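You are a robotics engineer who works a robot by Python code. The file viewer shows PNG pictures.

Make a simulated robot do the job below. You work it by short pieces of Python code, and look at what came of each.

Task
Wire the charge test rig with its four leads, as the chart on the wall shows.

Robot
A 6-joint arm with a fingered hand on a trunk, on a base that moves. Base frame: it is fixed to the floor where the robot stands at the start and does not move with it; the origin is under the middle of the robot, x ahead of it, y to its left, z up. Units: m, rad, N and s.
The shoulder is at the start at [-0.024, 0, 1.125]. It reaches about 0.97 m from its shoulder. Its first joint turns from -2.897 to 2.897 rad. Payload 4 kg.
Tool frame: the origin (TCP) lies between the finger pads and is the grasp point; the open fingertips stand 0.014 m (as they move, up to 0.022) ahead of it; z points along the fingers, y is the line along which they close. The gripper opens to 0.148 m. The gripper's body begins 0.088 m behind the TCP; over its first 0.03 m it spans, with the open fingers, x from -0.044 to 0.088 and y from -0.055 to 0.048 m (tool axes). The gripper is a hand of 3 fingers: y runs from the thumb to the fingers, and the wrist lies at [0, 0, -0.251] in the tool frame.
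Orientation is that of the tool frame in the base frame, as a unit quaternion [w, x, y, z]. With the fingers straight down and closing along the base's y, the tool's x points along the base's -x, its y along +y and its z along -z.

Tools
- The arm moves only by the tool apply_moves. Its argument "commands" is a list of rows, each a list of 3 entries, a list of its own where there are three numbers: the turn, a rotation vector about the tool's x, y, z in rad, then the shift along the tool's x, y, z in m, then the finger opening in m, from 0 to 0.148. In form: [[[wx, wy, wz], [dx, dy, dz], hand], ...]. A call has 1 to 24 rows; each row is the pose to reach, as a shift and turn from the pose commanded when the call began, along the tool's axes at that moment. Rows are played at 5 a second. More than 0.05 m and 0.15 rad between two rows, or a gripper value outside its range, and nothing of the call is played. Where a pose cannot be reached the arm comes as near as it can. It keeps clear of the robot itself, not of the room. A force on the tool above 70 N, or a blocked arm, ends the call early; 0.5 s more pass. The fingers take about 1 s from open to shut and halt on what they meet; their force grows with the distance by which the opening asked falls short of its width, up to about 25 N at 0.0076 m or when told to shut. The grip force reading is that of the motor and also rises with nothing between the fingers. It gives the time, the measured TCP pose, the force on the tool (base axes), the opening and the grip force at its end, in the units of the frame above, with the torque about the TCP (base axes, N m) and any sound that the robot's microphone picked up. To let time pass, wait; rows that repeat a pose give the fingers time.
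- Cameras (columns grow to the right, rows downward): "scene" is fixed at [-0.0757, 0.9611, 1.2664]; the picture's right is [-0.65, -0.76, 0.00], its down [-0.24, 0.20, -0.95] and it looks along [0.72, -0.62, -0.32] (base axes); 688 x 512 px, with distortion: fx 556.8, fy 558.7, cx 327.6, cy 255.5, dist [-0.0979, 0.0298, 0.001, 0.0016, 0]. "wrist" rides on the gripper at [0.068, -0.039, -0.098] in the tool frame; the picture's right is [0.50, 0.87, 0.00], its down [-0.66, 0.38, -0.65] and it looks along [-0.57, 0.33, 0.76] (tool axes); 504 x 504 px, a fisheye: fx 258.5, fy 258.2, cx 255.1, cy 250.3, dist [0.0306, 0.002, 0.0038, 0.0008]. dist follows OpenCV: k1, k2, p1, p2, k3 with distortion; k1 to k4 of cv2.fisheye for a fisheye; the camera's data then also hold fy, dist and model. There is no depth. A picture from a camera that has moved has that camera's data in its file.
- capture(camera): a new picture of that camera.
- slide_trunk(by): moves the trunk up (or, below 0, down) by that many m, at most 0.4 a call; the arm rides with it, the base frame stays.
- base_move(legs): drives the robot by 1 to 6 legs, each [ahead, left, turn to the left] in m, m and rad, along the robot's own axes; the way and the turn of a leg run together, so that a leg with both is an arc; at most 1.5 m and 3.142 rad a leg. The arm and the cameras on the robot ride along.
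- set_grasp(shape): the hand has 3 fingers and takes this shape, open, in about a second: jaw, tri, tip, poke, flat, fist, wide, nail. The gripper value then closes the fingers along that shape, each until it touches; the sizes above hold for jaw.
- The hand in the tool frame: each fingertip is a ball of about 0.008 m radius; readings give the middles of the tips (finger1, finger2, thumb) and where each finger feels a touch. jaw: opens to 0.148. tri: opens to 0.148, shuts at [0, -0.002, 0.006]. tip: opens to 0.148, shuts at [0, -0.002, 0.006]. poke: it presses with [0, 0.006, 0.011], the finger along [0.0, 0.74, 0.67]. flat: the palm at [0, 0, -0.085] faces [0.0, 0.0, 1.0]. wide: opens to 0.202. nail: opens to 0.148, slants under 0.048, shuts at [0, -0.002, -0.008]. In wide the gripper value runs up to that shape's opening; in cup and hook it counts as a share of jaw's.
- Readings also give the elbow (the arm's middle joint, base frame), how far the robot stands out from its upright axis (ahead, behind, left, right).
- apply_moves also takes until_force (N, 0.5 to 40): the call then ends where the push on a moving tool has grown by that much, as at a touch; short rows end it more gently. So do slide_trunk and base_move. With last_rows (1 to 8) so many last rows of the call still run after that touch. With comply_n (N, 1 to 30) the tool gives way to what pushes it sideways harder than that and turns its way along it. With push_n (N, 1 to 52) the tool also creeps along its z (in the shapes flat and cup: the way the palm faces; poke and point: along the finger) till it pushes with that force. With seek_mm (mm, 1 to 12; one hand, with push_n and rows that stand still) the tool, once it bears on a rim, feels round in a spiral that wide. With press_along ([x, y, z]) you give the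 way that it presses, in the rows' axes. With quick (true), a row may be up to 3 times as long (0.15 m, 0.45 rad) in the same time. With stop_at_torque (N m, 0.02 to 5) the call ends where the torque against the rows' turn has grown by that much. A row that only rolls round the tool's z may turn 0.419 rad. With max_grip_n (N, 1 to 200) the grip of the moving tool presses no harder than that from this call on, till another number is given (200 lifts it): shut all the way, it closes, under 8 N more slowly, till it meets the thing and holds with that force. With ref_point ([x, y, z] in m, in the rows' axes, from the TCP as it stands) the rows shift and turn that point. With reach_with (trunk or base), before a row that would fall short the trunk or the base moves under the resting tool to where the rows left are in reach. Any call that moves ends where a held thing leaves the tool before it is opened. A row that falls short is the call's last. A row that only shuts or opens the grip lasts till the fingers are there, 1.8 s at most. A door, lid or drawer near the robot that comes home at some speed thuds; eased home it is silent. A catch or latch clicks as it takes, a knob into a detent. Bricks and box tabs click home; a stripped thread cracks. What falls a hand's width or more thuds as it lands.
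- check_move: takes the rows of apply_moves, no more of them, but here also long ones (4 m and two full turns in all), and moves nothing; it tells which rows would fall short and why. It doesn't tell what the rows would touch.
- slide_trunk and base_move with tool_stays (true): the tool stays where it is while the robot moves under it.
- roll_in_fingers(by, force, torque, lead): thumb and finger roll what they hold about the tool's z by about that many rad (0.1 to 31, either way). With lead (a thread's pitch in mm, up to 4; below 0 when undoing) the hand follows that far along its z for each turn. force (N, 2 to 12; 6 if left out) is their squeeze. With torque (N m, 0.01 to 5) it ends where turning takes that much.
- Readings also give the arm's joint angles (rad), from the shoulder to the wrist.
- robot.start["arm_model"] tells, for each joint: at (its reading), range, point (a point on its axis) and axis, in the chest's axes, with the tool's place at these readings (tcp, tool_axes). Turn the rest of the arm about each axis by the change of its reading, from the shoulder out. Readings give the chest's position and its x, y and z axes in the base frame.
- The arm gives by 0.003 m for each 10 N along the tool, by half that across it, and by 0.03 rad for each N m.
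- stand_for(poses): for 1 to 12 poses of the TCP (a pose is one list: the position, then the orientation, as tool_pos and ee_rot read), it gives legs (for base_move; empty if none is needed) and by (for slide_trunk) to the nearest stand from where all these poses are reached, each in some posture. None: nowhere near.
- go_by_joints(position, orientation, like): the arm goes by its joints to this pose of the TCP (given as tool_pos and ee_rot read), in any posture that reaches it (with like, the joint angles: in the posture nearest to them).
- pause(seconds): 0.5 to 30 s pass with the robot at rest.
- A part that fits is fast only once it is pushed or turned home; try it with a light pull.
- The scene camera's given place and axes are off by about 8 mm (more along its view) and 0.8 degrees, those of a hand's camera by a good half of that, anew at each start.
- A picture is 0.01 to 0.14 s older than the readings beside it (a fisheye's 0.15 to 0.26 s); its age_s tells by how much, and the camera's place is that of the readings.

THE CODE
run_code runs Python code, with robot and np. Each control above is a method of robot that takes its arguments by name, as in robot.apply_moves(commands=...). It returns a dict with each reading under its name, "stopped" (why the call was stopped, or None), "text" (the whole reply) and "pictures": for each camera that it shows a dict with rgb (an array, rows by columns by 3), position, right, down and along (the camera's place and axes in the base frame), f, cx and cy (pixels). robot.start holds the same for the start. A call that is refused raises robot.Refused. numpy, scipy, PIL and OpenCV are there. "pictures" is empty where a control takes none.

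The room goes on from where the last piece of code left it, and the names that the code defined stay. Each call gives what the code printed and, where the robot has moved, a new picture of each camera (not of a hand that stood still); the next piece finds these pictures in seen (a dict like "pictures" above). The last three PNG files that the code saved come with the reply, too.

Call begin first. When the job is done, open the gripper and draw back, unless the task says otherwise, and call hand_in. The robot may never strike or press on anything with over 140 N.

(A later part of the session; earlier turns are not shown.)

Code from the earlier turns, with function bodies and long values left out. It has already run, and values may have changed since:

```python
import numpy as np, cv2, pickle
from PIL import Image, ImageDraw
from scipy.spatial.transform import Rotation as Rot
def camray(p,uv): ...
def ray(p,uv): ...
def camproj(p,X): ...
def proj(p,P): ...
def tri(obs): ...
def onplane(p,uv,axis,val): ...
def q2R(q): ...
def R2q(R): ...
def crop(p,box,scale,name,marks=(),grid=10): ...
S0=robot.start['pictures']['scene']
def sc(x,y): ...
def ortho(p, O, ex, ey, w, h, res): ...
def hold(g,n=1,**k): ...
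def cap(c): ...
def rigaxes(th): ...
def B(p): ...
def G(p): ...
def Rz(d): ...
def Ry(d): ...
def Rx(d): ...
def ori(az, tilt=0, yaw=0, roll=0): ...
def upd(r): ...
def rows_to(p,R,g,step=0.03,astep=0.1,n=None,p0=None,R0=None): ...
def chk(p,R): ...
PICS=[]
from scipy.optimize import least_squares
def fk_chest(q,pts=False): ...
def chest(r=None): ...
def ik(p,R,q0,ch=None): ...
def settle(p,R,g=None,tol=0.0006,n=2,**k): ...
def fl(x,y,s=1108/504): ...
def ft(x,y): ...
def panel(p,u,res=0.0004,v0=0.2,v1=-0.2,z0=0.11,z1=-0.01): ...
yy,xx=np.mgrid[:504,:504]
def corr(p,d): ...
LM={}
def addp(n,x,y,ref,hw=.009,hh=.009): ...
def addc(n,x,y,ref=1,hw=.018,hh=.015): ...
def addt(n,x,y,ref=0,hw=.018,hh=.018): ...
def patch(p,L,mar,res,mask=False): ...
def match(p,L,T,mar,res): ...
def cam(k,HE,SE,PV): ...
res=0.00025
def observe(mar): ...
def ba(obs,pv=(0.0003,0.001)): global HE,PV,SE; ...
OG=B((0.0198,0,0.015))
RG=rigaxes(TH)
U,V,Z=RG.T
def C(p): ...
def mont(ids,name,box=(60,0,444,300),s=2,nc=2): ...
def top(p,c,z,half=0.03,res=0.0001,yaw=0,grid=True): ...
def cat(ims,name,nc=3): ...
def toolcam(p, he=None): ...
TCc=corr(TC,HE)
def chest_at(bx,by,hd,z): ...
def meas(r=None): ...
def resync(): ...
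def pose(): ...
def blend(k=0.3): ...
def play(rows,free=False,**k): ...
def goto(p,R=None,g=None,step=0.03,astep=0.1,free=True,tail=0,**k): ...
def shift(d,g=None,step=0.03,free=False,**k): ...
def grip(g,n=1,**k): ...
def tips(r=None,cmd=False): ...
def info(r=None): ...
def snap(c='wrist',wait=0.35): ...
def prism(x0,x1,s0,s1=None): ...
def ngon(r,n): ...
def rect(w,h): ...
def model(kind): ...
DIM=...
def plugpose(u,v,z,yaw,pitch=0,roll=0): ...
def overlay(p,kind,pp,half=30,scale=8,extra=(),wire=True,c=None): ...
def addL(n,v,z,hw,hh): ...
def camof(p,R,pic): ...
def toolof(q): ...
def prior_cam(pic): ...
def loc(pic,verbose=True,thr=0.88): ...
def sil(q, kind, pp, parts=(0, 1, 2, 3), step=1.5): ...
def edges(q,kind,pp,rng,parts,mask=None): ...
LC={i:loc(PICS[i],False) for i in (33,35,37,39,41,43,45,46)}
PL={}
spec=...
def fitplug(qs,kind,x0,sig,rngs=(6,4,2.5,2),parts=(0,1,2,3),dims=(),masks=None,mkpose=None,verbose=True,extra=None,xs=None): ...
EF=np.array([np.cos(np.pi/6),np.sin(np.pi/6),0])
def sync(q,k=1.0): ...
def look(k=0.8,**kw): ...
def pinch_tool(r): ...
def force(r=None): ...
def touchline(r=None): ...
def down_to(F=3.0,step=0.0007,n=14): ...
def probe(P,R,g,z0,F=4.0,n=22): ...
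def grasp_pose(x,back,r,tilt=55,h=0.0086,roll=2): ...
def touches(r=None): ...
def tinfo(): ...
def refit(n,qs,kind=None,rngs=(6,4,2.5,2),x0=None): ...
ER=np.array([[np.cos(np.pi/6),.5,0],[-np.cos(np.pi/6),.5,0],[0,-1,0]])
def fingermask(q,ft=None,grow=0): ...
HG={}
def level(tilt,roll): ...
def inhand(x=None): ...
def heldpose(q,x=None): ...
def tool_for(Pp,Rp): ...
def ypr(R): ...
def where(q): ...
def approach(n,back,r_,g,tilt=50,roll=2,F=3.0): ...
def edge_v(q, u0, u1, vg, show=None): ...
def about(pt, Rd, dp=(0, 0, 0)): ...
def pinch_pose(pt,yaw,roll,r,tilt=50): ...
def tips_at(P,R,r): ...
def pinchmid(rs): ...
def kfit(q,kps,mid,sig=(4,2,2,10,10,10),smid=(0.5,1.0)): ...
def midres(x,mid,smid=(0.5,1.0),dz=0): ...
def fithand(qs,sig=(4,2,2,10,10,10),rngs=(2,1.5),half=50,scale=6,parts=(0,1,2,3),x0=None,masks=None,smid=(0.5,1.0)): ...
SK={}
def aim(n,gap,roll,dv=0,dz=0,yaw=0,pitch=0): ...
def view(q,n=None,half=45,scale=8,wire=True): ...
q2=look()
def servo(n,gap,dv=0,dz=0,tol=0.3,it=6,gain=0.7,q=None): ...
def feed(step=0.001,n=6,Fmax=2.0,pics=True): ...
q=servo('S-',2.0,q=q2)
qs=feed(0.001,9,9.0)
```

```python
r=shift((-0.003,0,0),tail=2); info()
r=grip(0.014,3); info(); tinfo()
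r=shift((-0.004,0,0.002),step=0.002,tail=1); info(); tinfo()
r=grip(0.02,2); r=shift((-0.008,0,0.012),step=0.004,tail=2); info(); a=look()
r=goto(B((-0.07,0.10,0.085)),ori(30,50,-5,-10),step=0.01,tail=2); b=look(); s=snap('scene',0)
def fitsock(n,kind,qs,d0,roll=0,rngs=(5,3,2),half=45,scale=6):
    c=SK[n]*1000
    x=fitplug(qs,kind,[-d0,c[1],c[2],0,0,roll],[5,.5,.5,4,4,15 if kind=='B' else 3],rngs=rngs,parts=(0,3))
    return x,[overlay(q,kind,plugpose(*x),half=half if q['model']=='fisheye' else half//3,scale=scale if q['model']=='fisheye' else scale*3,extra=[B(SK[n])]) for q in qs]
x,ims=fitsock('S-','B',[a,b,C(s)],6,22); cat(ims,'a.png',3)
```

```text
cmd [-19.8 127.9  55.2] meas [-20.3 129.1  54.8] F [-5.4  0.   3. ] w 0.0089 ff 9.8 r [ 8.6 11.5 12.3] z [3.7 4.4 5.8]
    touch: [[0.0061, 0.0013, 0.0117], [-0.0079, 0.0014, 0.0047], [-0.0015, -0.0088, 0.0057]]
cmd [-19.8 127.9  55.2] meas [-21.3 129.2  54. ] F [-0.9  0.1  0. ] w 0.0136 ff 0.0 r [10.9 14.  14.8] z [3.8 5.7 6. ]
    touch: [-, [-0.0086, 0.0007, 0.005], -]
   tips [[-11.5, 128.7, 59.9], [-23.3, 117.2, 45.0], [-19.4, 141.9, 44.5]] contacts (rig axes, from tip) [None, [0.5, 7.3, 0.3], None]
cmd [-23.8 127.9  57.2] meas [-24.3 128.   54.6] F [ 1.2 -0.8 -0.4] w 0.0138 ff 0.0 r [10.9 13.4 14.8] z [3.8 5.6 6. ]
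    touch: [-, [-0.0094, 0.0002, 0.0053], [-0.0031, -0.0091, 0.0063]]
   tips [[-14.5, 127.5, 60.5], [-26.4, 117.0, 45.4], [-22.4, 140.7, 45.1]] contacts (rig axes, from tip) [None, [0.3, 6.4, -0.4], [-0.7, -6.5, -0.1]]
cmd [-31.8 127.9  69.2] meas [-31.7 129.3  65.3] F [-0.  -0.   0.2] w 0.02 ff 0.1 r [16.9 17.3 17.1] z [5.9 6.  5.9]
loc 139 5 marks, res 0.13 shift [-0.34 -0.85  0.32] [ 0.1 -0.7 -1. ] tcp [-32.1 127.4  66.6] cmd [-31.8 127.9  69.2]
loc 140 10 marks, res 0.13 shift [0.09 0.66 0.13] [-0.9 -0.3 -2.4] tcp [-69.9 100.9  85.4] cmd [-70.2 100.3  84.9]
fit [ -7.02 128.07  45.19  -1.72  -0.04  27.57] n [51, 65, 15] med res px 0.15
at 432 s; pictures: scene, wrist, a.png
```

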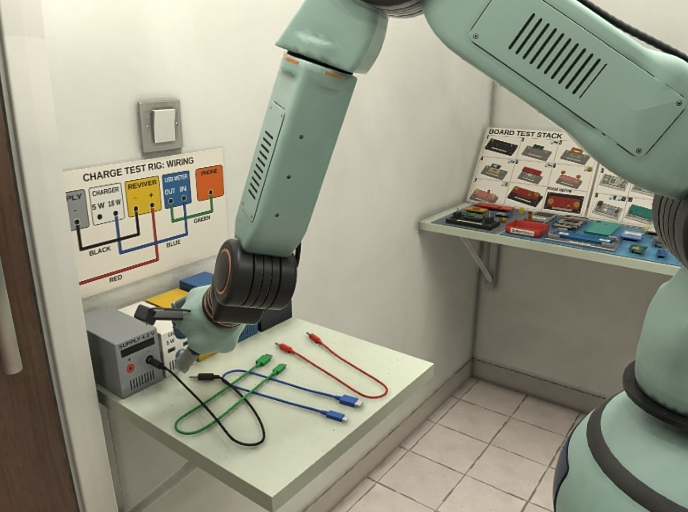

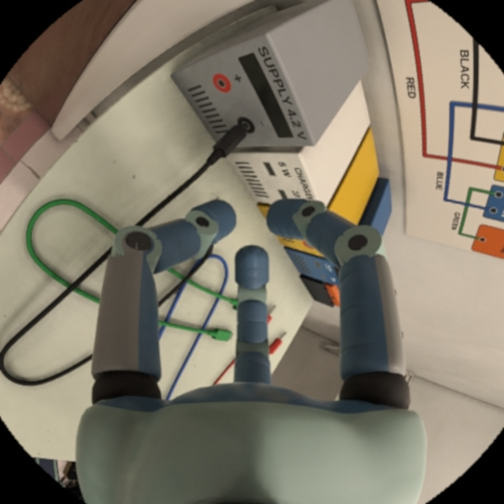

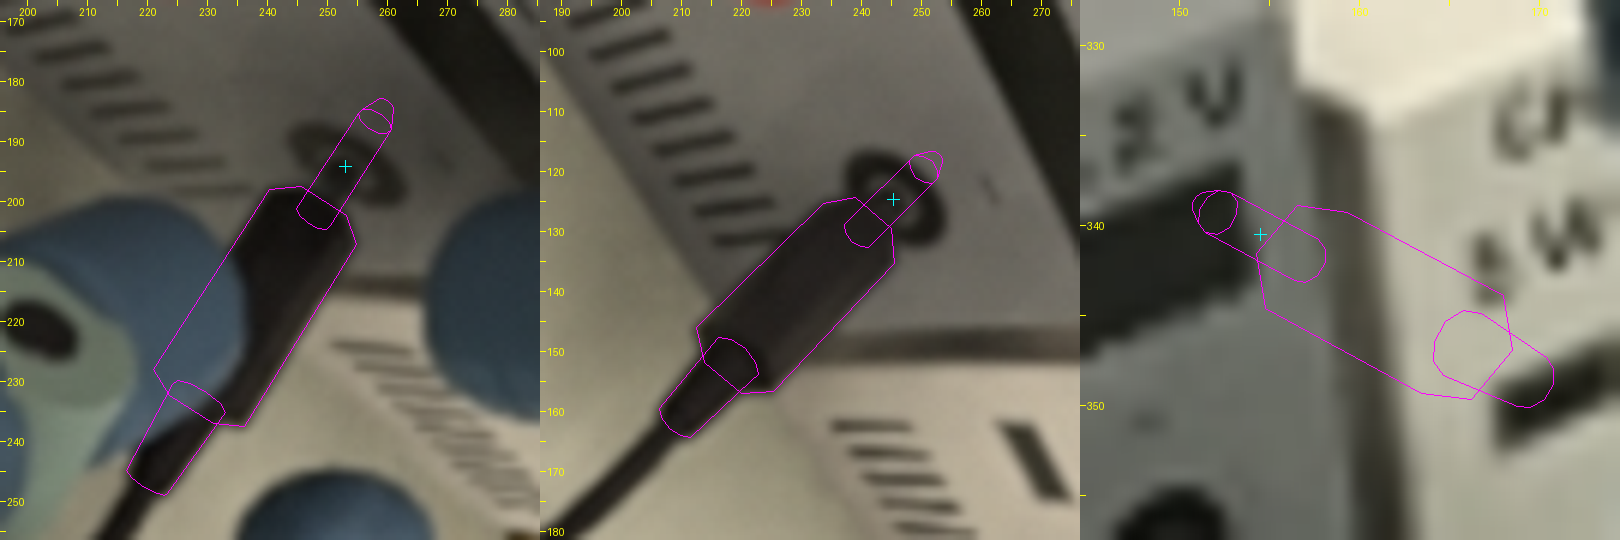

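```python
def regrip(n,d,back,r_,g0,g1,F,tilt=57,roll=0,dz=0.5,yaw=0):
    c=SK[n]*1000; P,R=pinch_pose((-d-back,c[1],c[2]+dz),yaw,roll,r_,tilt=tilt)
    up=R@EF
    r=goto(P+RG@[-0.006,0,0]+up*0.022,R,g=g0,step=0.01,astep=0.06,tail=2,free=False); q=look(k=0.6)
    r=goto(P+RG@[-0.003,0,0]+up*0.002,R,step=0.004,tail=2,free=False); q=look(k=0)
    for i in range(4):
        e=G(P)-G(toolof(q)[0]); print('   err',(e*1000).round(2))
        if np.abs(e).max()<0.0005: break
        r=shift(e*0.8,tail=2); q=look(k=0,verbose=False)
    info(); q1=q
    r=grip(g1,6,max_grip_n=F); info(); tinfo(); return q1,look(k=0)
def sounds(r): return [l for l in r['text'].split('\n') if any(w in l for w in ('sound','click','heard'))]
def push(n=12,Fmax=14,step=0.001,kz=0.00022):
    out=[]; f=force()
    for i in range(n):
        lat=np.where(np.abs(f[1:])>0.7,np.clip(f[1:]*kz,-0.0006,0.0006),0)
        r=shift((step,lat[0],lat[1]),tail=3); f=force(); q=look(k=0,verbose=False,thr=0.8); out.append(q)
        ft=np.array(r['fingertips'])
        print('tcp',(G(toolof(q)[0])*1000).round(1),'F',f.round(1),'ff',r['finger_force'],'r',((ft*ER).sum(1)*1000).round(1),[int(t is not None) for t in touches()],sounds(r))
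        if -f[0]>Fmax or r['stopped']: break
    return out
q1,q2=regrip('S-',7,19,0.012,0.02,0.006,10)
qs=push(13,15); tinfo()
cat([np.array(crop(q,(200,170,310,280),5,None,marks=[proj(q,B(SK['S-']))])) for q in (q1,q2,qs[-1])],'a.png',3)
```

```text
loc 142 8 marks, res 0.12 shift [ 0.28 -1.4   1.59] [ 0.4 -0.3 -5.1] tcp [-21.6 126.8  72.3] cmd [-21.8 127.8  72.4]
loc 143 7 marks, res 0.12 shift [-0.09  0.07  0.05] [-0.  -0.7 -0.4] tcp [-29.8 126.6  56.2] cmd [-29.7 127.8  55.7]
   err [ 2.05  1.21 -2.22]
   err [-0.34  0.69 -0.4 ]
   err [ 0.61 -0.05 -0.48]
   err [-0.43 -0.73  0.47]
cmd [-28.2 128.7  53.6] meas [-27.8 130.5  52.7] F [0.1 0.  0.3] w 0.02 ff 0.1 r [16.9 17.3 17.1] z [5.9 6.  5.9]
cmd [-28.2 128.7  53.6] meas [-27.8 130.5  52.7] F [ 0.3 -0.1  0.2] w 0.012 ff 6.9 r [ 8.1 12.6 11.7] z [2.5 4.6 5.5]
    touch: [[0.0028, 0.0021, 0.0089], [-0.0084, 0.002, 0.0049], [-0.0033, -0.007, 0.004]]
   tips [[-21.3, 130.4, 58.1], [-26.8, 119.1, 45.8], [-26.1, 140.9, 45.2]] contacts (rig axes, from tip) [[2.8, -0.4, -7.4], [-0.3, 5.5, -1.0], [-1.8, -6.0, -0.0]]
loc 148 4 marks, res 0.10 shift [ 0.17 -1.11  0.69] [ 0.7 -0.5 -0.1] tcp [-27.4 128.   53.8] cmd [-28.2 128.7  53.6]
tcp [-27.5 128.1  53.9] F [ 0.5  0.1 -0.2] ff 7.2 r [ 8.1 12.7 13.7] [1, 1, 1] []
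tcp [-26.4 127.9  54.4] F [-2.2  0.1  0.6] ff 9.8 r [ 7.1 12.5 13.7] [1, 1, 1] []
tcp [-26.3 127.7  54.9] F [-3.3  0.3  0.5] ff 10.1 r [ 7.1 12.5 13.7] [1, 1, 1] []
tcp [-25.6 127.5  55.2] F [-5.   0.3  0.2] ff 9.9 r [ 7.1 12.5 13.7] [1, 1, 1] []
tcp [-25.4 127.1  55.2] F [-6.4  0.2 -0.2] ff 9.9 r [ 7.1 12.5 13.7] [1, 1, 1] []
tcp [-24.9 127.5  55. ] F [-7.9 -0.1 -0.3] ff 9.8 r [ 6.5 12.5 13.7] [1, 1, 1] []
tcp [-23.9 127.1  54.6] F [-7.8  0.1  1. ] ff 10.1 r [ 6.5 12.5 13.7] [1, 1, 1] []
tcp [-23.7 127.3  54.8] F [-8.   0.   0.9] ff 10.2 r [ 6.5 12.5 13.7] [1, 1, 1] []
tcp [-23.  127.3  54.8] F [-9.6  0.   0.2] ff 10.2 r [ 6.5 12.  13.7] [1, 1, 1] []
tcp [-22.4 127.2  54.8] F [-10.   -0.4   0.8] ff 10.4 r [ 6.5 12.  13.7] [1, 1, 1] []
tcp [-21.5 127.4  54.6] F [-10.9  -0.7   0.8] ff 9.5 r [ 6.5 12.8 13.7] [1, 1, 1] []
tcp [-19.6 126.9  54.8] F [-8.1  0.4 -0.4] ff 9.7 r [ 6.5 12.8 13.7] [1, 1, 1] []
tcp [-19.5 127.   55.2] F [-7.4  0.2 -1.1] ff 10.0 r [ 6.5 12.8 13.7] [1, 1, 1] ['heard: snap']
   tips [[-14.4, 128.6, 57.4], [-21.0, 118.2, 43.6], [-20.6, 139.7, 45.1]] contacts (rig axes, from tip) [[1.0, 0.0, -7.0], [1.1, 5.6, 0.6], [1.1, -6.5, -0.5]]
at 452 s; pictures: scene, wrist, a.png
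```

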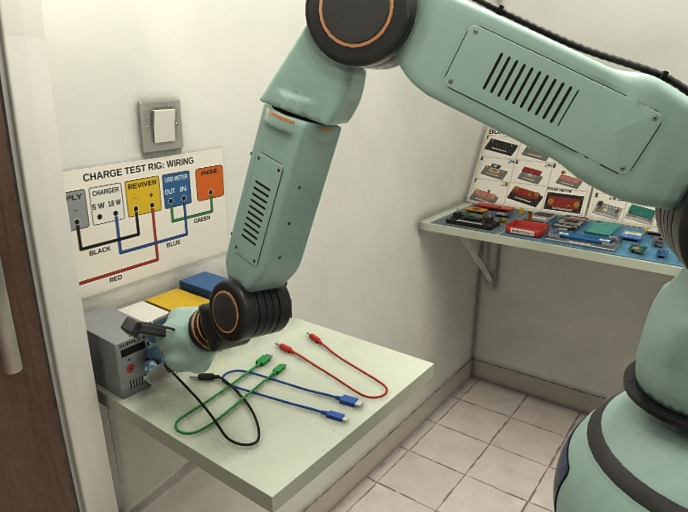

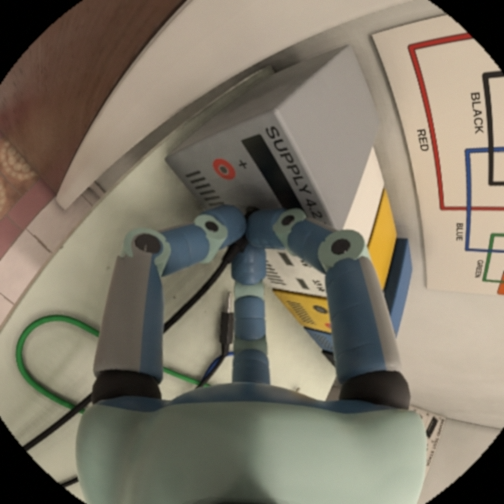

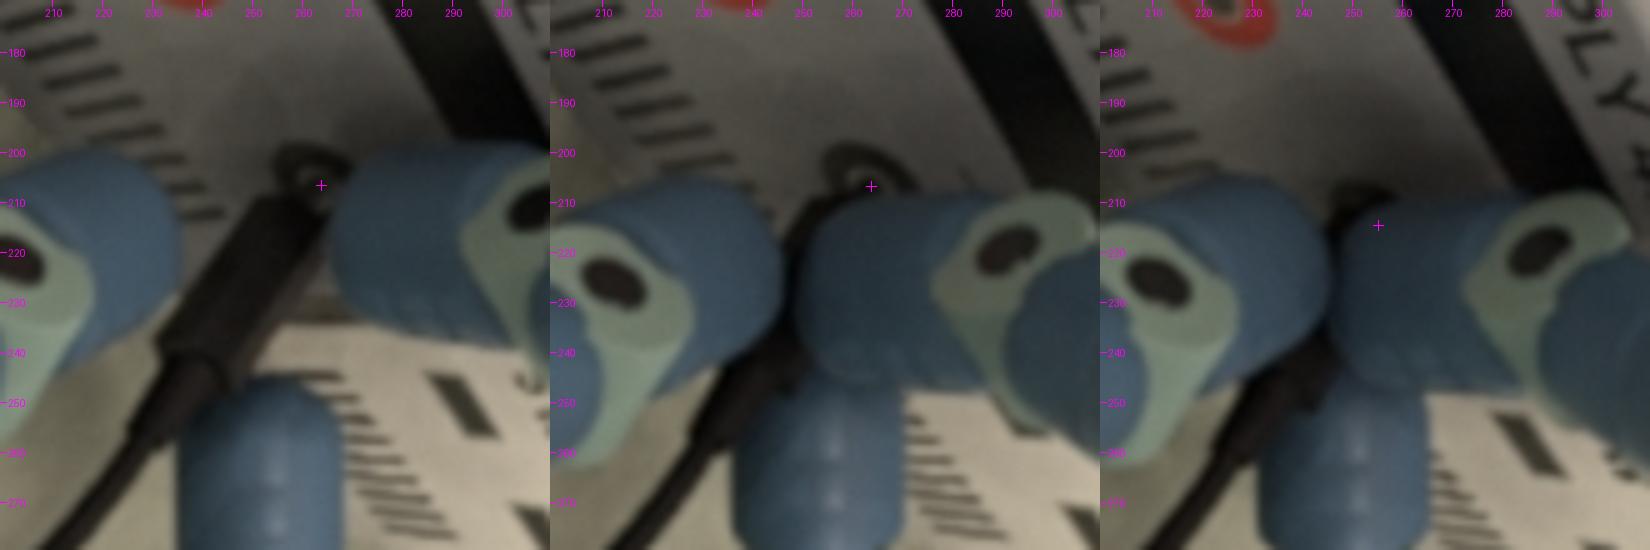

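```python
qs=push(3,12.5)
def unload(Fp=2.0,n=10):
    for i in range(n):
        r=shift((-0.001,0,0),tail=3); f=force(); print('  back',f.round(1),sounds(r),end=';')
        if f[0]>Fp or r['stopped']: break
    print()
unload(1.5)
r=shift((0.0008,0,0),tail=1)
def letgo(g=0.018):
    r=grip(g,3); info(); tinfo()
    up=pose()[1]@EF; p,R=pose()
    r=goto(p+RG@[-0.006,0,0]+up*0.004,R,step=0.003,free=False,tail=1); info()
    p,R=pose(); r=goto(p+RG@[-0.014,0,0.016],R,step=0.005,free=False,tail=2); return look()
a=letgo()
r=goto(B((-0.06,0.10,0.085)),ori(30,50,-5,-10),step=0.01,tail=2); b=look(); s=snap('scene',0)
x,ims=fitsock('S-','B',[a,b],0.5,22); cat(ims+[np.array(crop(s,(125,335,185,395),9,None))],'a.png',3)
```

```text
tcp [-18. 127.  55.] F [-8.4 -0.  -0.8] ff 9.5 r [ 6.5 12.8 13.7] [1, 1, 1] []
tcp [-17.9 126.8  54.9] F [-9.4  1.   0.3] ff 10.2 r [ 6.2 12.8 13.7] [1, 1, 1] []
tcp [-17.7 126.8  54.9] F [-11.    0.3   0.1] ff 9.8 r [ 6.2 12.8 13.7] [1, 1, 1] []
  back [-10.7   0.4  -0. ] [];  back [-8.8  0.2  0.1] [];  back [-7.4  0.4  0.2] [];  back [-5.7 -0.2 -0.2] [];  back [-3.1 -0.4 -1.8] [];  back [-2.7 -1.  -0. ] [];  back [-1.6 -0.2 -1.3] [];  back [ 0.1  0.6 -0.7] [];  back [2.4 0.1 0.2] [];
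cmd [-20.4 128.8  53.9] meas [-20.3 129.2  54.6] F [ 0.7 -0.   0. ] w 0.0173 ff 0.1 r [ 9.3 15.7 15.4] z [2.9 4.4 5. ]
   tips [[-12.8, 129.3, 60.8], [-21.4, 116.3, 44.8], [-20.2, 142.7, 45.6]] contacts (rig axes, from tip) [None, None, None]
cmd [-24.2 128.8  57.3] meas [-23.5 129.7  56.4] F [-0.8  0.1 -0.3] w 0.0186 ff 0.0 r [13.8 16.2 16.3] z [4.3 4.9 5. ]
loc 165 7 marks, res 0.13 shift [-0.47 -0.35  0.56] [ 0.1 -0.8 -1.5] tcp [-38.2 128.   74.9] cmd [-38.2 128.8  73.3]
loc 166 10 marks, res 0.14 shift [ 0.03 -0.3  -0.45] [ 1.7 -0.2 -1.1] tcp [-59.6  99.1  83.7] cmd [-60.   99.9  84.7]
fit [  1.41 127.77  45.48   0.72   1.03  27.64] n [33, 70] med res px 0.25
at 472 s; pictures: scene, wrist, a.png
```

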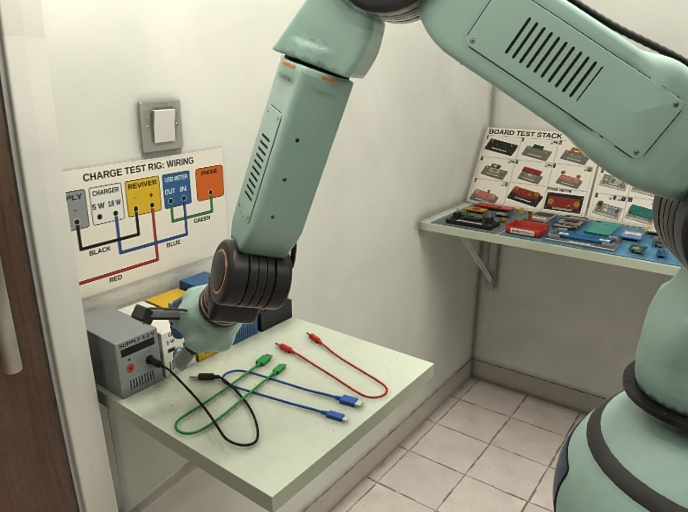

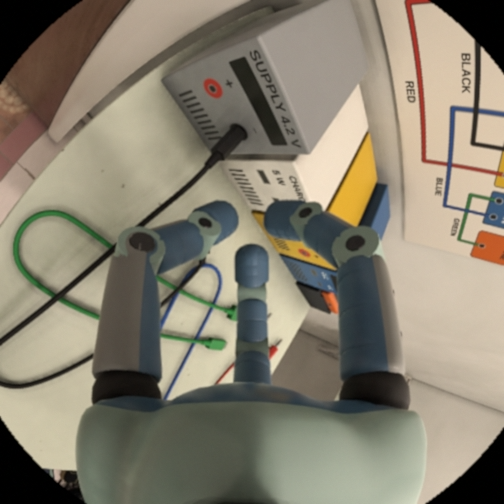

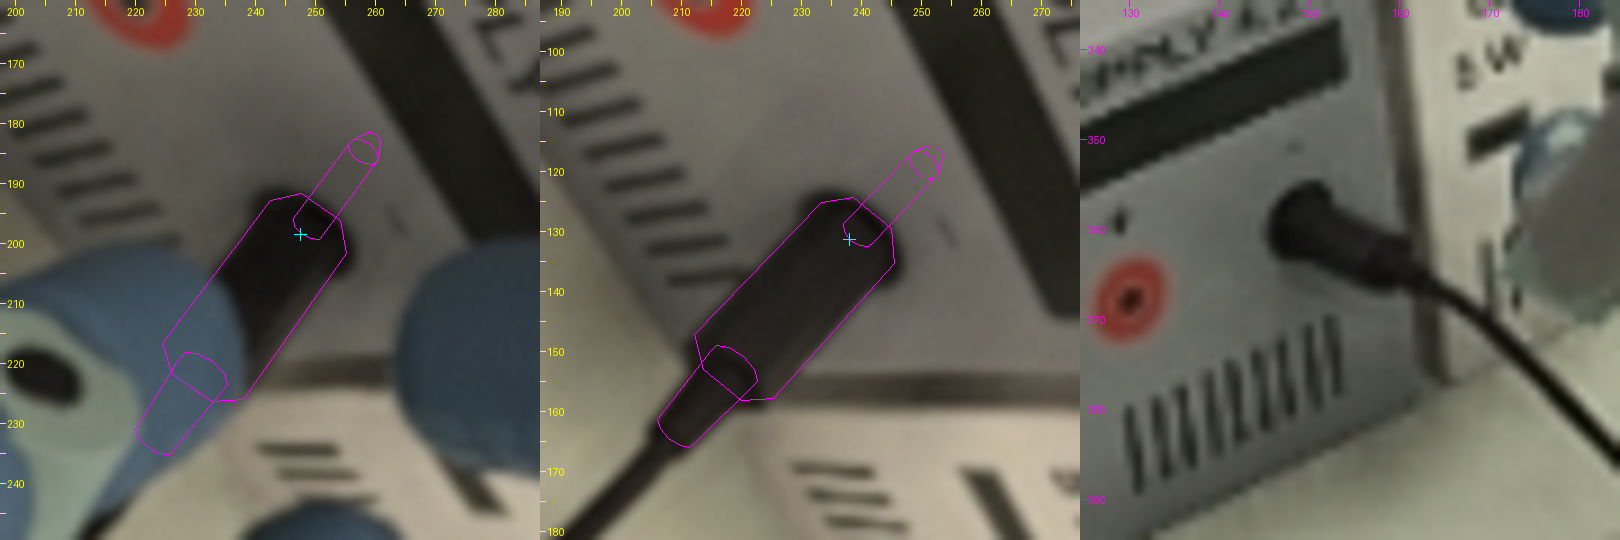

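```python
# scene camera from known landmarks
pts=[('S+',sc(281,833)),('S-',sc(348,802)),('C5',sc(426,768)),('C18',sc(478,743)),('R-',sc(544,714)),('R+',sc(597,690)),('OUT',sc(660,662)),('IN',sc(702,643)),('c2',sc(376,455)),('c3',sc(248,430)),('c4',sc(479,364)),('c5',sc(108,417)),('c6',sc(310,363)),('c7',sc(568,284))]
X=np.array([LM[n]['X'] for n,_ in pts]+[B((-0.3145,0.1895,0))]); uv=np.array([u for _,u in pts]+[sc(780,1285)])-0.5
f=lambda d: np.r_[((proj(corr(S0,d),X)-uv)/np.r_[[.4]*14,5][:,None]).ravel(),d/np.r_[[.015]*3,[.02]*3]]
s=least_squares(f,np.zeros(6),x_scale=.01,loss='soft_l1'); SE=s.x; print(SE*1000,(proj(corr(S0,SE),X)-uv).round(1).T)
# phone socket
L=LM['PH']; L['X']=B((0,-0.1547,0.045)); L['hw']=.009; L['hh']=.004; acc=[]; ims=[]
for i in (15,17,19,23,43,65):
    q=LC[i] if i in LC else loc(PICS[i],False)
    ims.append(ortho(q,B((0,-0.135,0.06)),-V,-Z,0.04,0.03,0.000125))
cat(ims,'b.png',3)
def handmask(q):
    m=fingermask(q,grow=5); t=np.array(q['r']['fingertips'][1]); uv=proj(TCc,t)
    cv2.rectangle(m,(230,int(uv[1])-22),(275,400),255,-1); m[370:]=255; m[np.hypot(xx-255,yy-250)>280]=255
    return m
def mosaic(qs,name,z=0.003,res_=0.0004):
    num=0; den=0
    for q in qs:
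        a=ortho(q,B((0.02,0.22,z)),-V,-U,0.45,0.37,res_).astype(float)
        m=ortho(dict(q,rgb=255-handmask(q)),B((0.02,0.22,z)),-V,-U,0.45,0.37,res_)>250
        I,J=np.meshgrid(np.arange(0,.45,res_),np.arange(0,.37,res_)); c=G(q['position'])
        d=np.sqrt((0.02-J-c[0])**2+(0.22-I-c[1])**2+c[2]**2); w=m*(c[2]/d**2/5)**12
        num=num+a*w[...,None]; den=den+w
    im=Image.fromarray((num/np.maximum(den,1e-30)[...,None]).astype(np.uint8)); d=ImageDraw.Draw(im)
    for v in range(-200,201,50): X_=(220-v)/1000/res_; d.line([(X_,0),(X_,8)],fill=(255,0,255)); d.text((X_-8,9),str(v),fill=(255,0,255))
    for u in range(0,-351,-50): Y_=(20-u)/1000/res_; d.line([(0,Y_),(8,Y_)],fill=(255,0,255)); d.text((10,Y_-5),str(u),fill=(255,0,255))
    im.save(name)
def overview(name='a.png'):
    qs=[]
    p,R=pose(); r=goto(p+[0,0,max(0,0.13-G(p)[2])],R,step=0.02)
    for P in ((-0.09,-0.03,0.17),(-0.11,-0.26,0.17)):
        r=goto(B(P),ori(30,45,0,12),tail=2); qs.append(look(verbose=False))
    mosaic(qs,name); return qs
ov=overview()
```

```text
[-2.7269 -8.7242 11.5829  6.596  -2.107   7.3286] [[-0.  -0.  -0.2  0.   0.2  0.3 -0.2 -0.   0.5 -0.3 -0.1  0.3 -0.2 -0.   0.7]
 [-0.2  0.1 -0.   0.5 -0.   0.1 -0.2 -0.1 -0.5 -0.3  0.6 -0.1  0.9 -0.1  0.6]]
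at 477 s; pictures: scene, wrist, b.png, a.png
```

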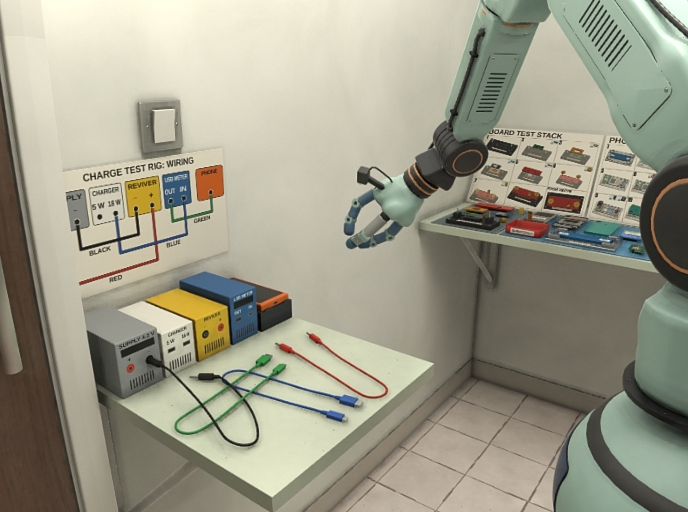

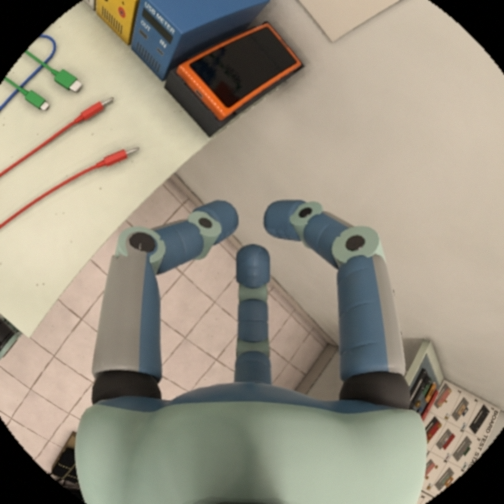

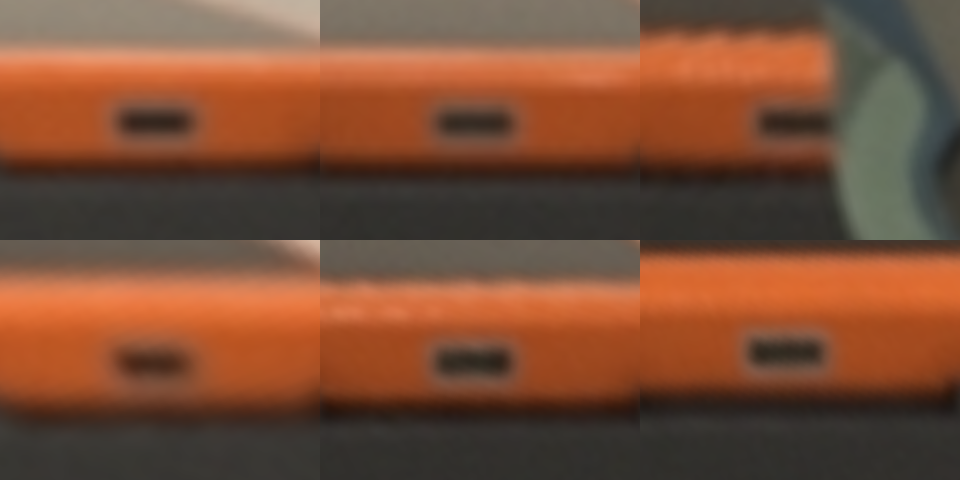

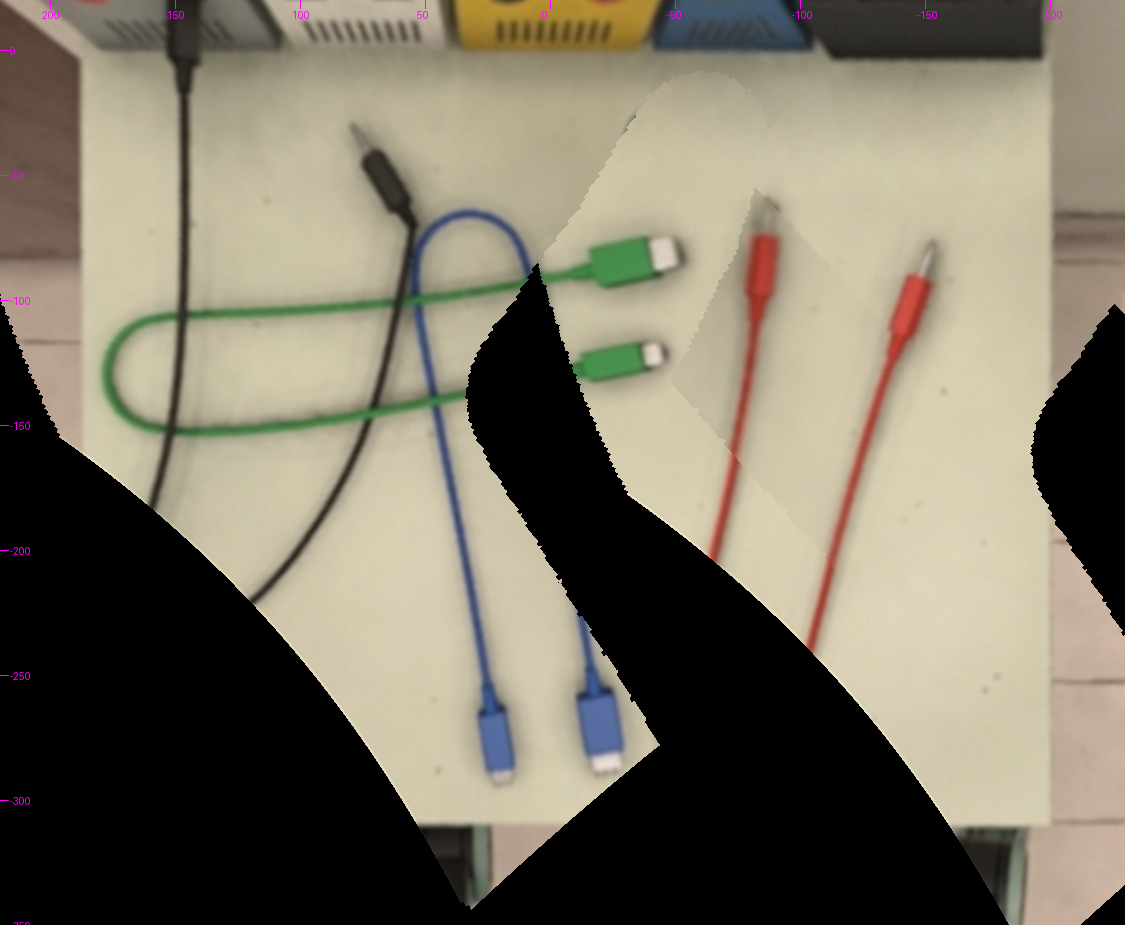

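```python
SK['PH']=np.array([0,-0.1544,0.0448]); L=LM['PH']; L['X']=B(SK['PH'])
L['T']=np.mean([patch(LC[i],L,0,res)[0] for i in (15,17,43)],0).astype(np.float32)
def sceneview(name='b.png'):
    s=C(snap('scene',0)); im=Image.fromarray(ortho(s,B((0.02,0.22,0.003)),-V,-U,0.45,0.37,0.0005)); d=ImageDraw.Draw(im)
    for v in range(-200,201,50): X_=(220-v)*2; d.line([(X_,0),(X_,8)],fill=(255,0,255)); d.text((X_-8,9),str(v),fill=(255,0,255))
    for u in range(0,-351,-50): Y_=(20-u)*2; d.line([(0,Y_),(8,Y_)],fill=(255,0,255)); d.text((10,Y_-5),str(u),fill=(255,0,255))
    im.save(name); return s
def viewplug(n,x0=None,h=0.045,rngs=(7,5,3,2),yaw=None,off=(-0.03,-0.018),tilt=50):
    x=PL[n] if x0 is None else x0; yaw=x[3] if yaw is None else yaw
    c=np.array([x[0],x[1],0])/1000+Rz(yaw)@[off[0]-0.012,off[1],h]
    p,R=pose()
    r=goto(B(c),ori(30,tilt,yaw,2),g=0.02,tail=2); a=look()
    return a,refit(n,[a],x0=x,rngs=rngs)
def drag(pts,c,yaw0,step=0.003):
    # pts: list of (u,v,yaw) for the pinch point c (mm)
    c=np.array([c[0],c[1],0.])/1000
    for u,v,yw in pts:
        t=np.array([u,v,0])/1000; P,R=about(c,Rz(yw-yaw0),t-c)
        r=goto(P,R,step=step,astep=0.04,free=False,tail=1); c=t; yaw0=yw
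        f=force(); print('drag',(u,v,yw),'F',f.round(1),'ff',r['finger_force'],((np.array(r['fingertips'])*ER).sum(1)*1000).round(1),[int(t is not None) for t in touches()])
        if r['stopped']: break
    return r
def pinchpt(n,back):
    x=PL[n]; y=np.radians(x[3]); return np.array([x[0]-back*np.cos(y),x[1]-back*np.sin(y)])
a,ims=viewplug('rR',[-90,-149,0,-20]); print(edge_v(a,-0.05,-0.01,-0.2))
q1=approach('rR',0.013,0.012,0.016,tilt=50,F=2.0)
r=grip(0.004,7,max_grip_n=2); info(); tinfo()
r=drag([(-115,-185,-10),(-95,-190,0),(-75,-191,0)],pinchpt('rR',13),PL['rR'][3]); q3=look(k=0.7)
print(G(onplane(q3,(265,197),2,OG[2]+0.005))*1000, edge_v(q3,-0.04,-0.005,-0.2))
cat(ims+[np.array(crop(q3,(200,170,300,270),4,None))],'a.png',2)
```

```text
loc 170 1 marks, res 0.00 shift [0. 0. 0.] [0. 0. 0.] tcp [-132.1 -151.3   45.9] cmd [-134.9 -151.2   45.4]
fit [ -91.37 -148.57    4.91  -19.82    0.02    0.  ] n [73] med res px 0.09
[-200.  -199.8 -200.1 -200. ]
loc 171 4 marks, res 0.28 shift [-0.45 -0.58  0.07] [-2.5  1.6  0.6] tcp [-104.3 -144.2   35.2] cmd [-104.4 -144.2   35. ]
loc 172 2 marks, res 0.02 shift [-0.32 -0.58  0.08] [ 0.4 -0.2 -0.8] tcp [-105.9 -144.7   24.1] cmd [-104.4 -144.2   23. ]
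cmd [-104.4 -144.2   17.2] meas [-105.1 -143.9   19.4] F [ 0.3 -0.   2.6] w 0.0164 ff 0.0 r [15.7 14.7 15.4] z [6.9 5.8 6.2]
    touch: [-, [-0.0208, 0.0073, 0.0108], [-0.0048, -0.0173, 0.0151]]
   tips [[-90.7, -149.2, 27.0], [-109.6, -155.6, 9.6], [-100.5, -130.9, 10.2]] contacts (rig axes, from tip) [None, [-1.9, -3.1, -8.8], [3.0, -1.6, -9.8]]
loc 173 1 marks, res 0.00 shift [0. 0. 0.] [0. 0. 0.] tcp [-105.8 -145.1   19.7] cmd [-104.4 -144.2   17.2]
cmd [-104.4 -144.2   17.2] meas [-106.2 -143.6   18.8] F [-0.3  0.   0.8] w 0.0063 ff 1.9 r [ 8.1 11.  11.3] z [4.8 6.2 5.8]
    touch: [-, [-0.0086, 0.0, 0.0081], [-0.0051, -0.0081, 0.0081]]
   tips [[-97.7, -146.2, 21.9], [-107.6, -153.6, 11.2], [-102.6, -134.6, 10.6]] contacts (rig axes, from tip) [None, [1.4, 5.8, -3.5], [-1.3, -4.7, -3.3]]
drag (-115, -185, -10) F [1.1 2.3 2.5] ff 2.3 [ 8.1 10.9 11.3] [0, 1, 1]
drag (-95, -190, 0) F [-2.5  0.4  5.1] ff 2.3 [ 8.1 10.1 11.3] [0, 1, 1]
drag (-75, -191, 0) F [ 0.  -0.3  2.6] ff 2.0 [ 8.1 10.1 11.3] [0, 1, 1]
loc 174 1 marks, res 0.00 shift [0. 0. 0.] [0. 0. 0.] tcp [ -77.3 -190.7   18.8] cmd [ -75.7 -191.3   17.2]
[ -44.7261 -188.0835    5.    ] [-199.4 -199.6 -199.5 -205.3]
at 494 s; pictures: scene, wrist, a.png
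```

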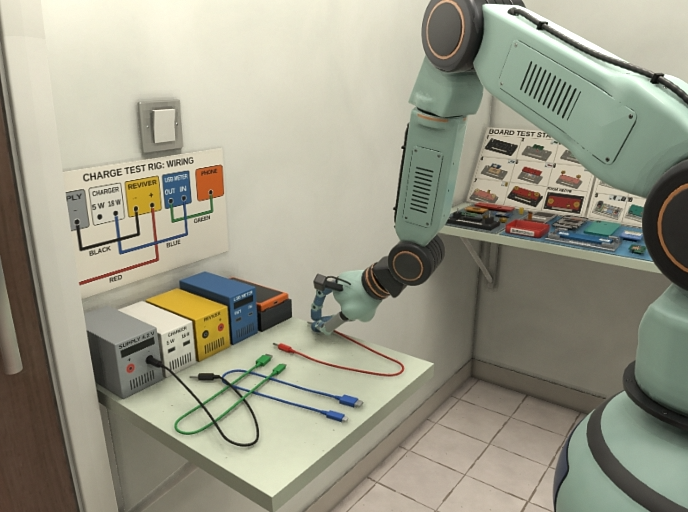

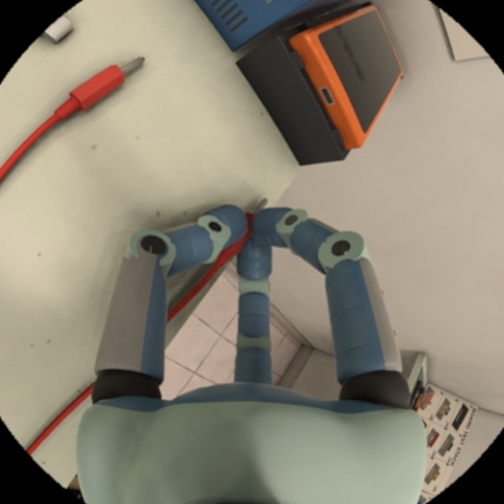

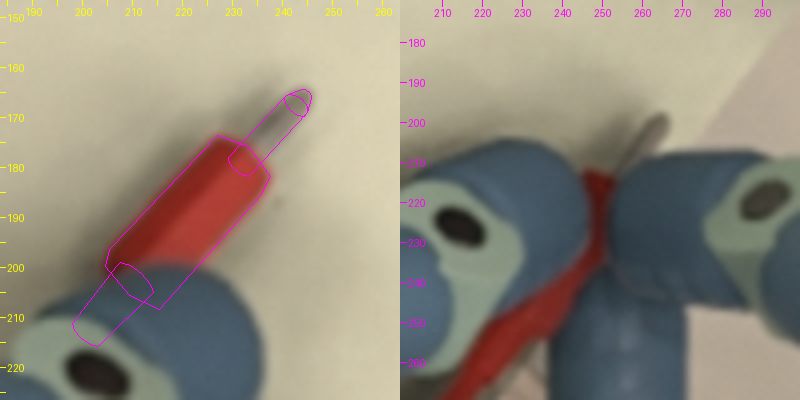

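```python
r=shift((0,-0.005,0),step=0.001,tail=2); info()
r=grip(0.02,3); info(); a=look(k=0.5)
r=shift((0,0,0.010),step=0.004,tail=1); r=shift((-0.02,-0.012,0.006),step=0.01,tail=2); b=look()
for q in (a,b):
    ims=refit('rR',[q],x0=[-61,-194.5,0,0],rngs=(7,5,3,2)); print(edge_v(q,-0.04,-0.008,-0.2))
cat(ims,'a.png',1)
```

```text
cmd [ -76.8 -195.9   18.4] meas [ -77.4 -194.9   17.4] F [0.1 1.5 2.4] w 0.0064 ff 1.5 r [ 8.1 10.1 11.3] z [4.8 5.7 5.8]
    touch: [-, [-0.008, -0.0001, 0.0077], [-0.004, -0.0081, 0.008]]
cmd [ -76.8 -195.9   18.4] meas [ -77.2 -197.2   19.3] F [ 0.2 -0.4  3.2] w 0.0222 ff 0.1 r [17.7 19.2 18.1] z [5.5 6.3 4.9]
    touch: [-, -, [-0.0046, -0.0195, 0.0133]]
loc 175 1 marks, res 0.00 shift [0. 0. 0.] [0. 0. 0.] tcp [ -76.6 -198.3   19.7] cmd [ -76.8 -195.9   18.4]
loc 176 1 marks, res 0.00 shift [0. 0. 0.] [0. 0. 0.] tcp [ -96.2 -208.5   33.1] cmd [ -96.7 -209.1   35.1]
fit [ -61.67 -198.85    4.96   -7.14    0.02   -0.03] n [91] med res px 0.18
[-200.3 -200.6 -200.4 -206.9]
fit [ -62.59 -198.48    4.9    -7.32    0.      0.  ] n [67] med res px 0.10
[-199.8 -200.1 -200.1 -200.1]
at 500 s; pictures: scene, wrist, a.png
```

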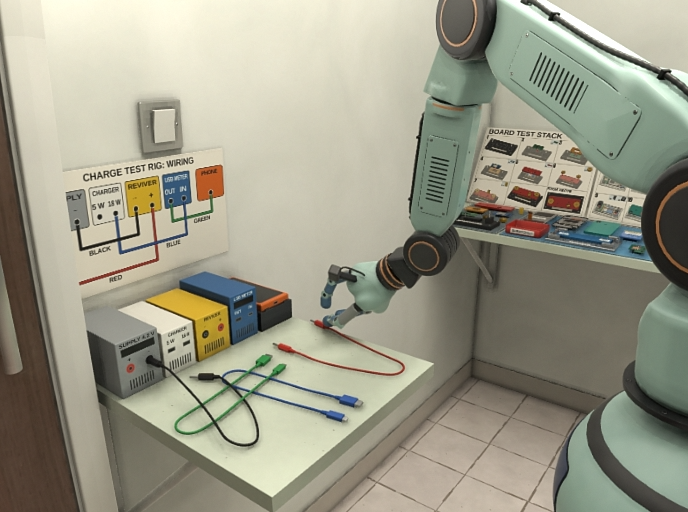

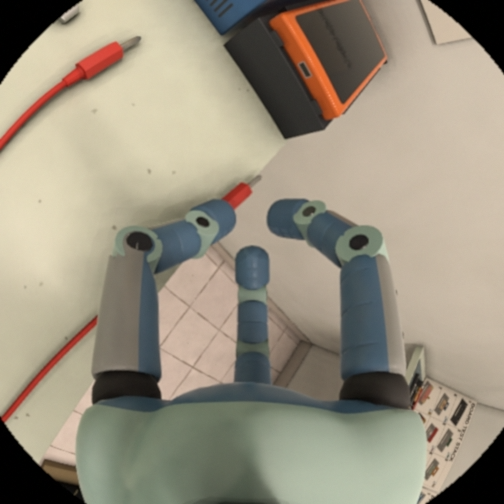

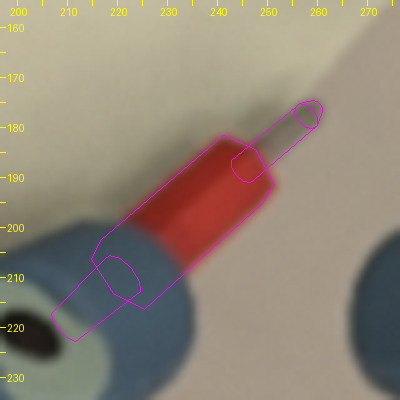

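```python
ZP={'B':4.9,'A':4.2,'C':3.6}
def edge_approach(n,roll,back,r_,g0,tilt=55,lat=0.0,dyaw=0,dz=-0.5,h0=0.028):
    kind=spec[n][0]
    def target():
        x=PL[n]; y=np.radians(x[3]); c=pinchpt(n,back)+lat*np.array([-np.sin(y),np.cos(y)])
        return pinch_pose((c[0],c[1],ZP[kind]+dz),x[3]+dyaw,roll,r_,tilt=tilt)
    P,R=target(); print(tips_at(P,R,0.008+g0/2).round(1).tolist(),tips_at(P,R,r_).round(1).tolist())
    r=goto(P+[0,0,h0],R,g=g0,step=0.01,astep=0.08,tail=2,free=False); q=look(k=0.6)
    r=goto(P+[0,0,0.008],R,step=0.005,tail=2,free=False); q=look(k=0.6)
    r=goto(P+[0,0,0.002],R,step=0.002,tail=3,free=False); info()
    for i in range(3):
        q=look(k=0,verbose=False); y0=PL[n][3]; ims=refit(n,[q],rngs=(4,3,2)); PL[n][3]=(PL[n][3]+y0)/2
        e=G(target()[0])-G(toolof(q)[0]); print('   err',(e*1000).round(1),'F',force().round(1),[int(t is not None) for t in touches()])
        if force()[2]>1.0: e[2]=max(e[2],0)
        if np.abs(e).max()<0.0006 or i==2: break
        r=shift(e*0.8,step=0.001,tail=3)
    info(); tinfo(); return q,ims
q1,ims=edge_approach('rR',25,19,0.0125,0.02)
cat(ims,'a.png',1)
```

```text
[[-68.7, -206.2, 22.4], [-84.7, -208.9, -4.2], [-81.1, -180.9, 8.9]] [[-71.6, -203.9, 18.3], [-82.7, -205.8, -0.2], [-80.2, -186.3, 9.0]]
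loc 177 9 marks, res 0.16 shift [ 0.23 -0.7  -0.2 ] [-2.3  1.  -0.1] tcp [ -83.5 -200.5   40.1] cmd [ -83.2 -199.5   40.2]
loc 178 3 marks, res 0.19 shift [-0.35 -0.65  0.48] [-0.1  0.5  1. ] tcp [ -83.6 -199.7   19.7] cmd [ -83.2 -199.5   20.2]
cmd [ -83.2 -199.5   14.2] meas [ -84.4 -197.1   13.5] F [-0.2 -0.1 -0.2] w 0.0204 ff 0.1 r [18.9 19.2 18. ] z [5.8 6.3 6.6]
fit [ -62.75 -198.31    4.94   -9.58    0.02   -0.01] n [101] med res px 0.18
   err [ 0.7  0.  -1.7] F [-0.2 -0.1 -0.2] [0, 0, 0]
fit [ -62.79 -198.21    4.94   -9.58    0.02   -0.01] n [102] med res px 0.17
   err [ 0.8  0.3 -0.2] F [-0.4 -0.1  0.4] [0, 0, 0]
fit [ -62.78 -198.22    4.96   -9.44    0.03   -0.01] n [105] med res px 0.18
   err [-0.6  0.6  0.1] F [-0.1  0.   2.2] [0, 0, 1]
cmd [ -82.  -199.2   12.7] meas [ -83.2 -198.4   11.7] F [-0.1  0.   2.2] w 0.0206 ff 0.3 r [18.9 19.2 18. ] z [5.8 6.3 6.6]
    touch: [-, -, [-0.0047, -0.0195, 0.0148]]
   tips [[-68.3, -205.3, 22.8], [-85.0, -208.1, -6.0], [-80.7, -179.7, 8.2]] contacts (rig axes, from tip) [None, None, [4.3, 2.2, -8.2]]
at 506 s; pictures: scene, wrist, a.png
```

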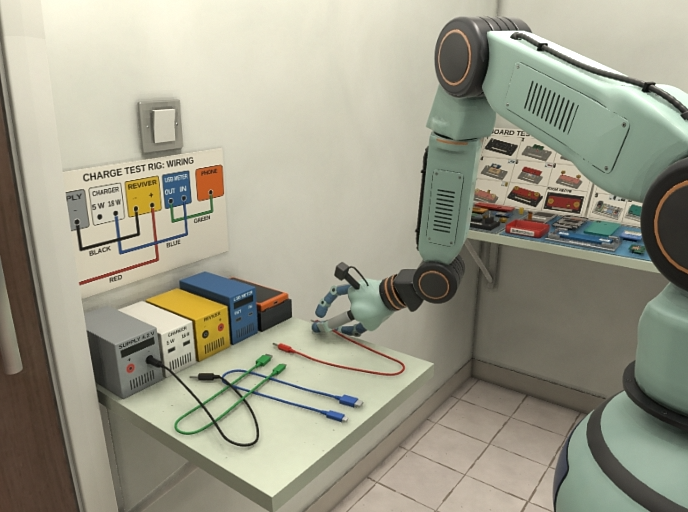

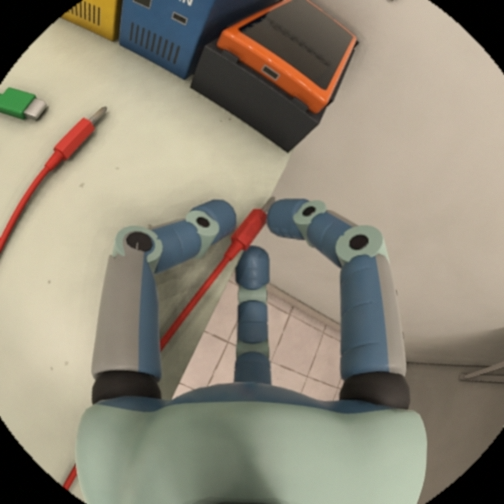

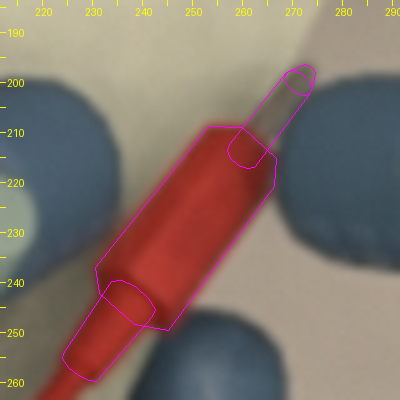

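```python
def hand_init(n,q,tilt,roll):
    # the in-hand prior from the plug as it lay, seen in picture q
    p,R=toolof(q); Pp,Rp=plugpose(*PL[n]); L=level(tilt,roll)
    a=L.T@R.T@(Pp-p)*1000; y,pt,rl=Rot.from_matrix(L.T@R.T@Rp).as_euler('ZYX',degrees=True)
    HG.clear(); HG.update(kind=spec[n][0],L=L,x0=np.r_[a,y,-pt,rl]); HG['x']=HG['x0'].copy(); print('prior',HG['x0'].round(1))
def close_lift(g,F,side):
    r=grip(g,7,max_grip_n=F); info(); tinfo(); qa=look(k=0)
    r=shift(np.r_[side*0.001,0.004],step=0.002,tail=2); info(); tinfo()
    if not r['stopped']: r=shift(np.r_[-side*0.002,0.010],step=0.003,tail=1)
    if not r['stopped']: r=shift(np.r_[-side*0.025,0.004],step=0.004,tail=2)
    info(); tinfo(); return qa,look(k=0.7)
hand_init('rR',q1,55,0)
qa,qb=close_lift(0.007,6,np.array([0,-1.]))
ims=fithand([qb],sig=(3,2,2,5,5,10),rngs=(4,3,2,1.5)); where(qb)
cat([overlay(qa,'B',heldpose(qa),half=50,scale=6)]+ims,'a.png',2)
```

```text
prior [ 19.8   0.   -7.8  -1.9   0.9 -25.1]
cmd [ -82.  -199.2   12.7] meas [ -83.4 -198.6   11.4] F [-0.1 -0.1  2. ] w 0.0111 ff 4.4 r [10.8 13.9 10.6] z [4.4 4.8 5. ]
    touch: [[0.0046, 0.005, 0.0102], [-0.0085, 0.0031, 0.0051], [-0.0046, -0.0078, 0.007]]
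   tips [[-74.0, -202.9, 16.9], [-83.6, -207.1, -0.6], [-81.1, -187.5, 8.4]] contacts (rig axes, from tip) [[2.5, 1.2, -6.9], [0.8, 5.4, 2.1], [-0.0, -2.9, -4.6]]
loc 182 3 marks, res 0.21 shift [-0.43 -0.4   0.13] [-0.   0.6  0.6] tcp [ -83.1 -199.2   11.8] cmd [ -82.  -199.2   12.7]
cmd [ -82.  -200.2   16.7] meas [ -82.2 -198.9   16. ] F [ 0.1  0.  -0. ] w 0.0117 ff 3.9 r [10.8 13.1 10.6] z [4.4 5.4 5. ]
    touch: [[0.0033, 0.0045, 0.0068], [-0.0084, 0.0041, 0.0051], [-0.0044, -0.0058, 0.0051]]
   tips [[-72.9, -203.2, 21.5], [-81.8, -206.6, 4.1], [-79.9, -187.8, 13.0]] contacts (rig axes, from tip) [[-1.2, 1.1, -6.2], [0.4, 3.6, 2.1], [-1.2, -5.1, -3.4]]
cmd [ -82.  -173.2   30.7] meas [ -81.4 -170.9   29.8] F [-0.1  0.4 -0.4] w 0.0113 ff 4.4 r [10.8 13.1 10.6] z [4.4 5.4 5. ]
    touch: [[0.0036, 0.0043, 0.0078], [-0.0074, 0.0032, 0.0053], [-0.003, -0.005, 0.005]]
   tips [[-72.0, -175.2, 35.3], [-81.0, -178.6, 17.9], [-79.1, -159.8, 26.8]] contacts (rig axes, from tip) [[-0.2, 1.5, -6.5], [0.9, 4.6, 2.8], [-0.4, -5.8, -2.2]]
loc 183 9 marks, res 0.19 shift [-0.91 -1.1   0.12] [-1.5  0.7 -0.4] tcp [ -82.  -173.1   29.8] cmd [ -82.  -173.2   30.7]
fit [ 19.03  -2.24  -7.87  -3.7    1.69 -22.84] n [47] med res px 0.38
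   off the pinch middle (left, up) [ 0.39 -0.87]
   plug shoulder [ -62.94 -174.15   21.76] nose [ -47.25 -177.28   21.76] yaw/pitch/roll [-11.3   0.    2.2]
at 512 s; pictures: scene, wrist, a.png
```

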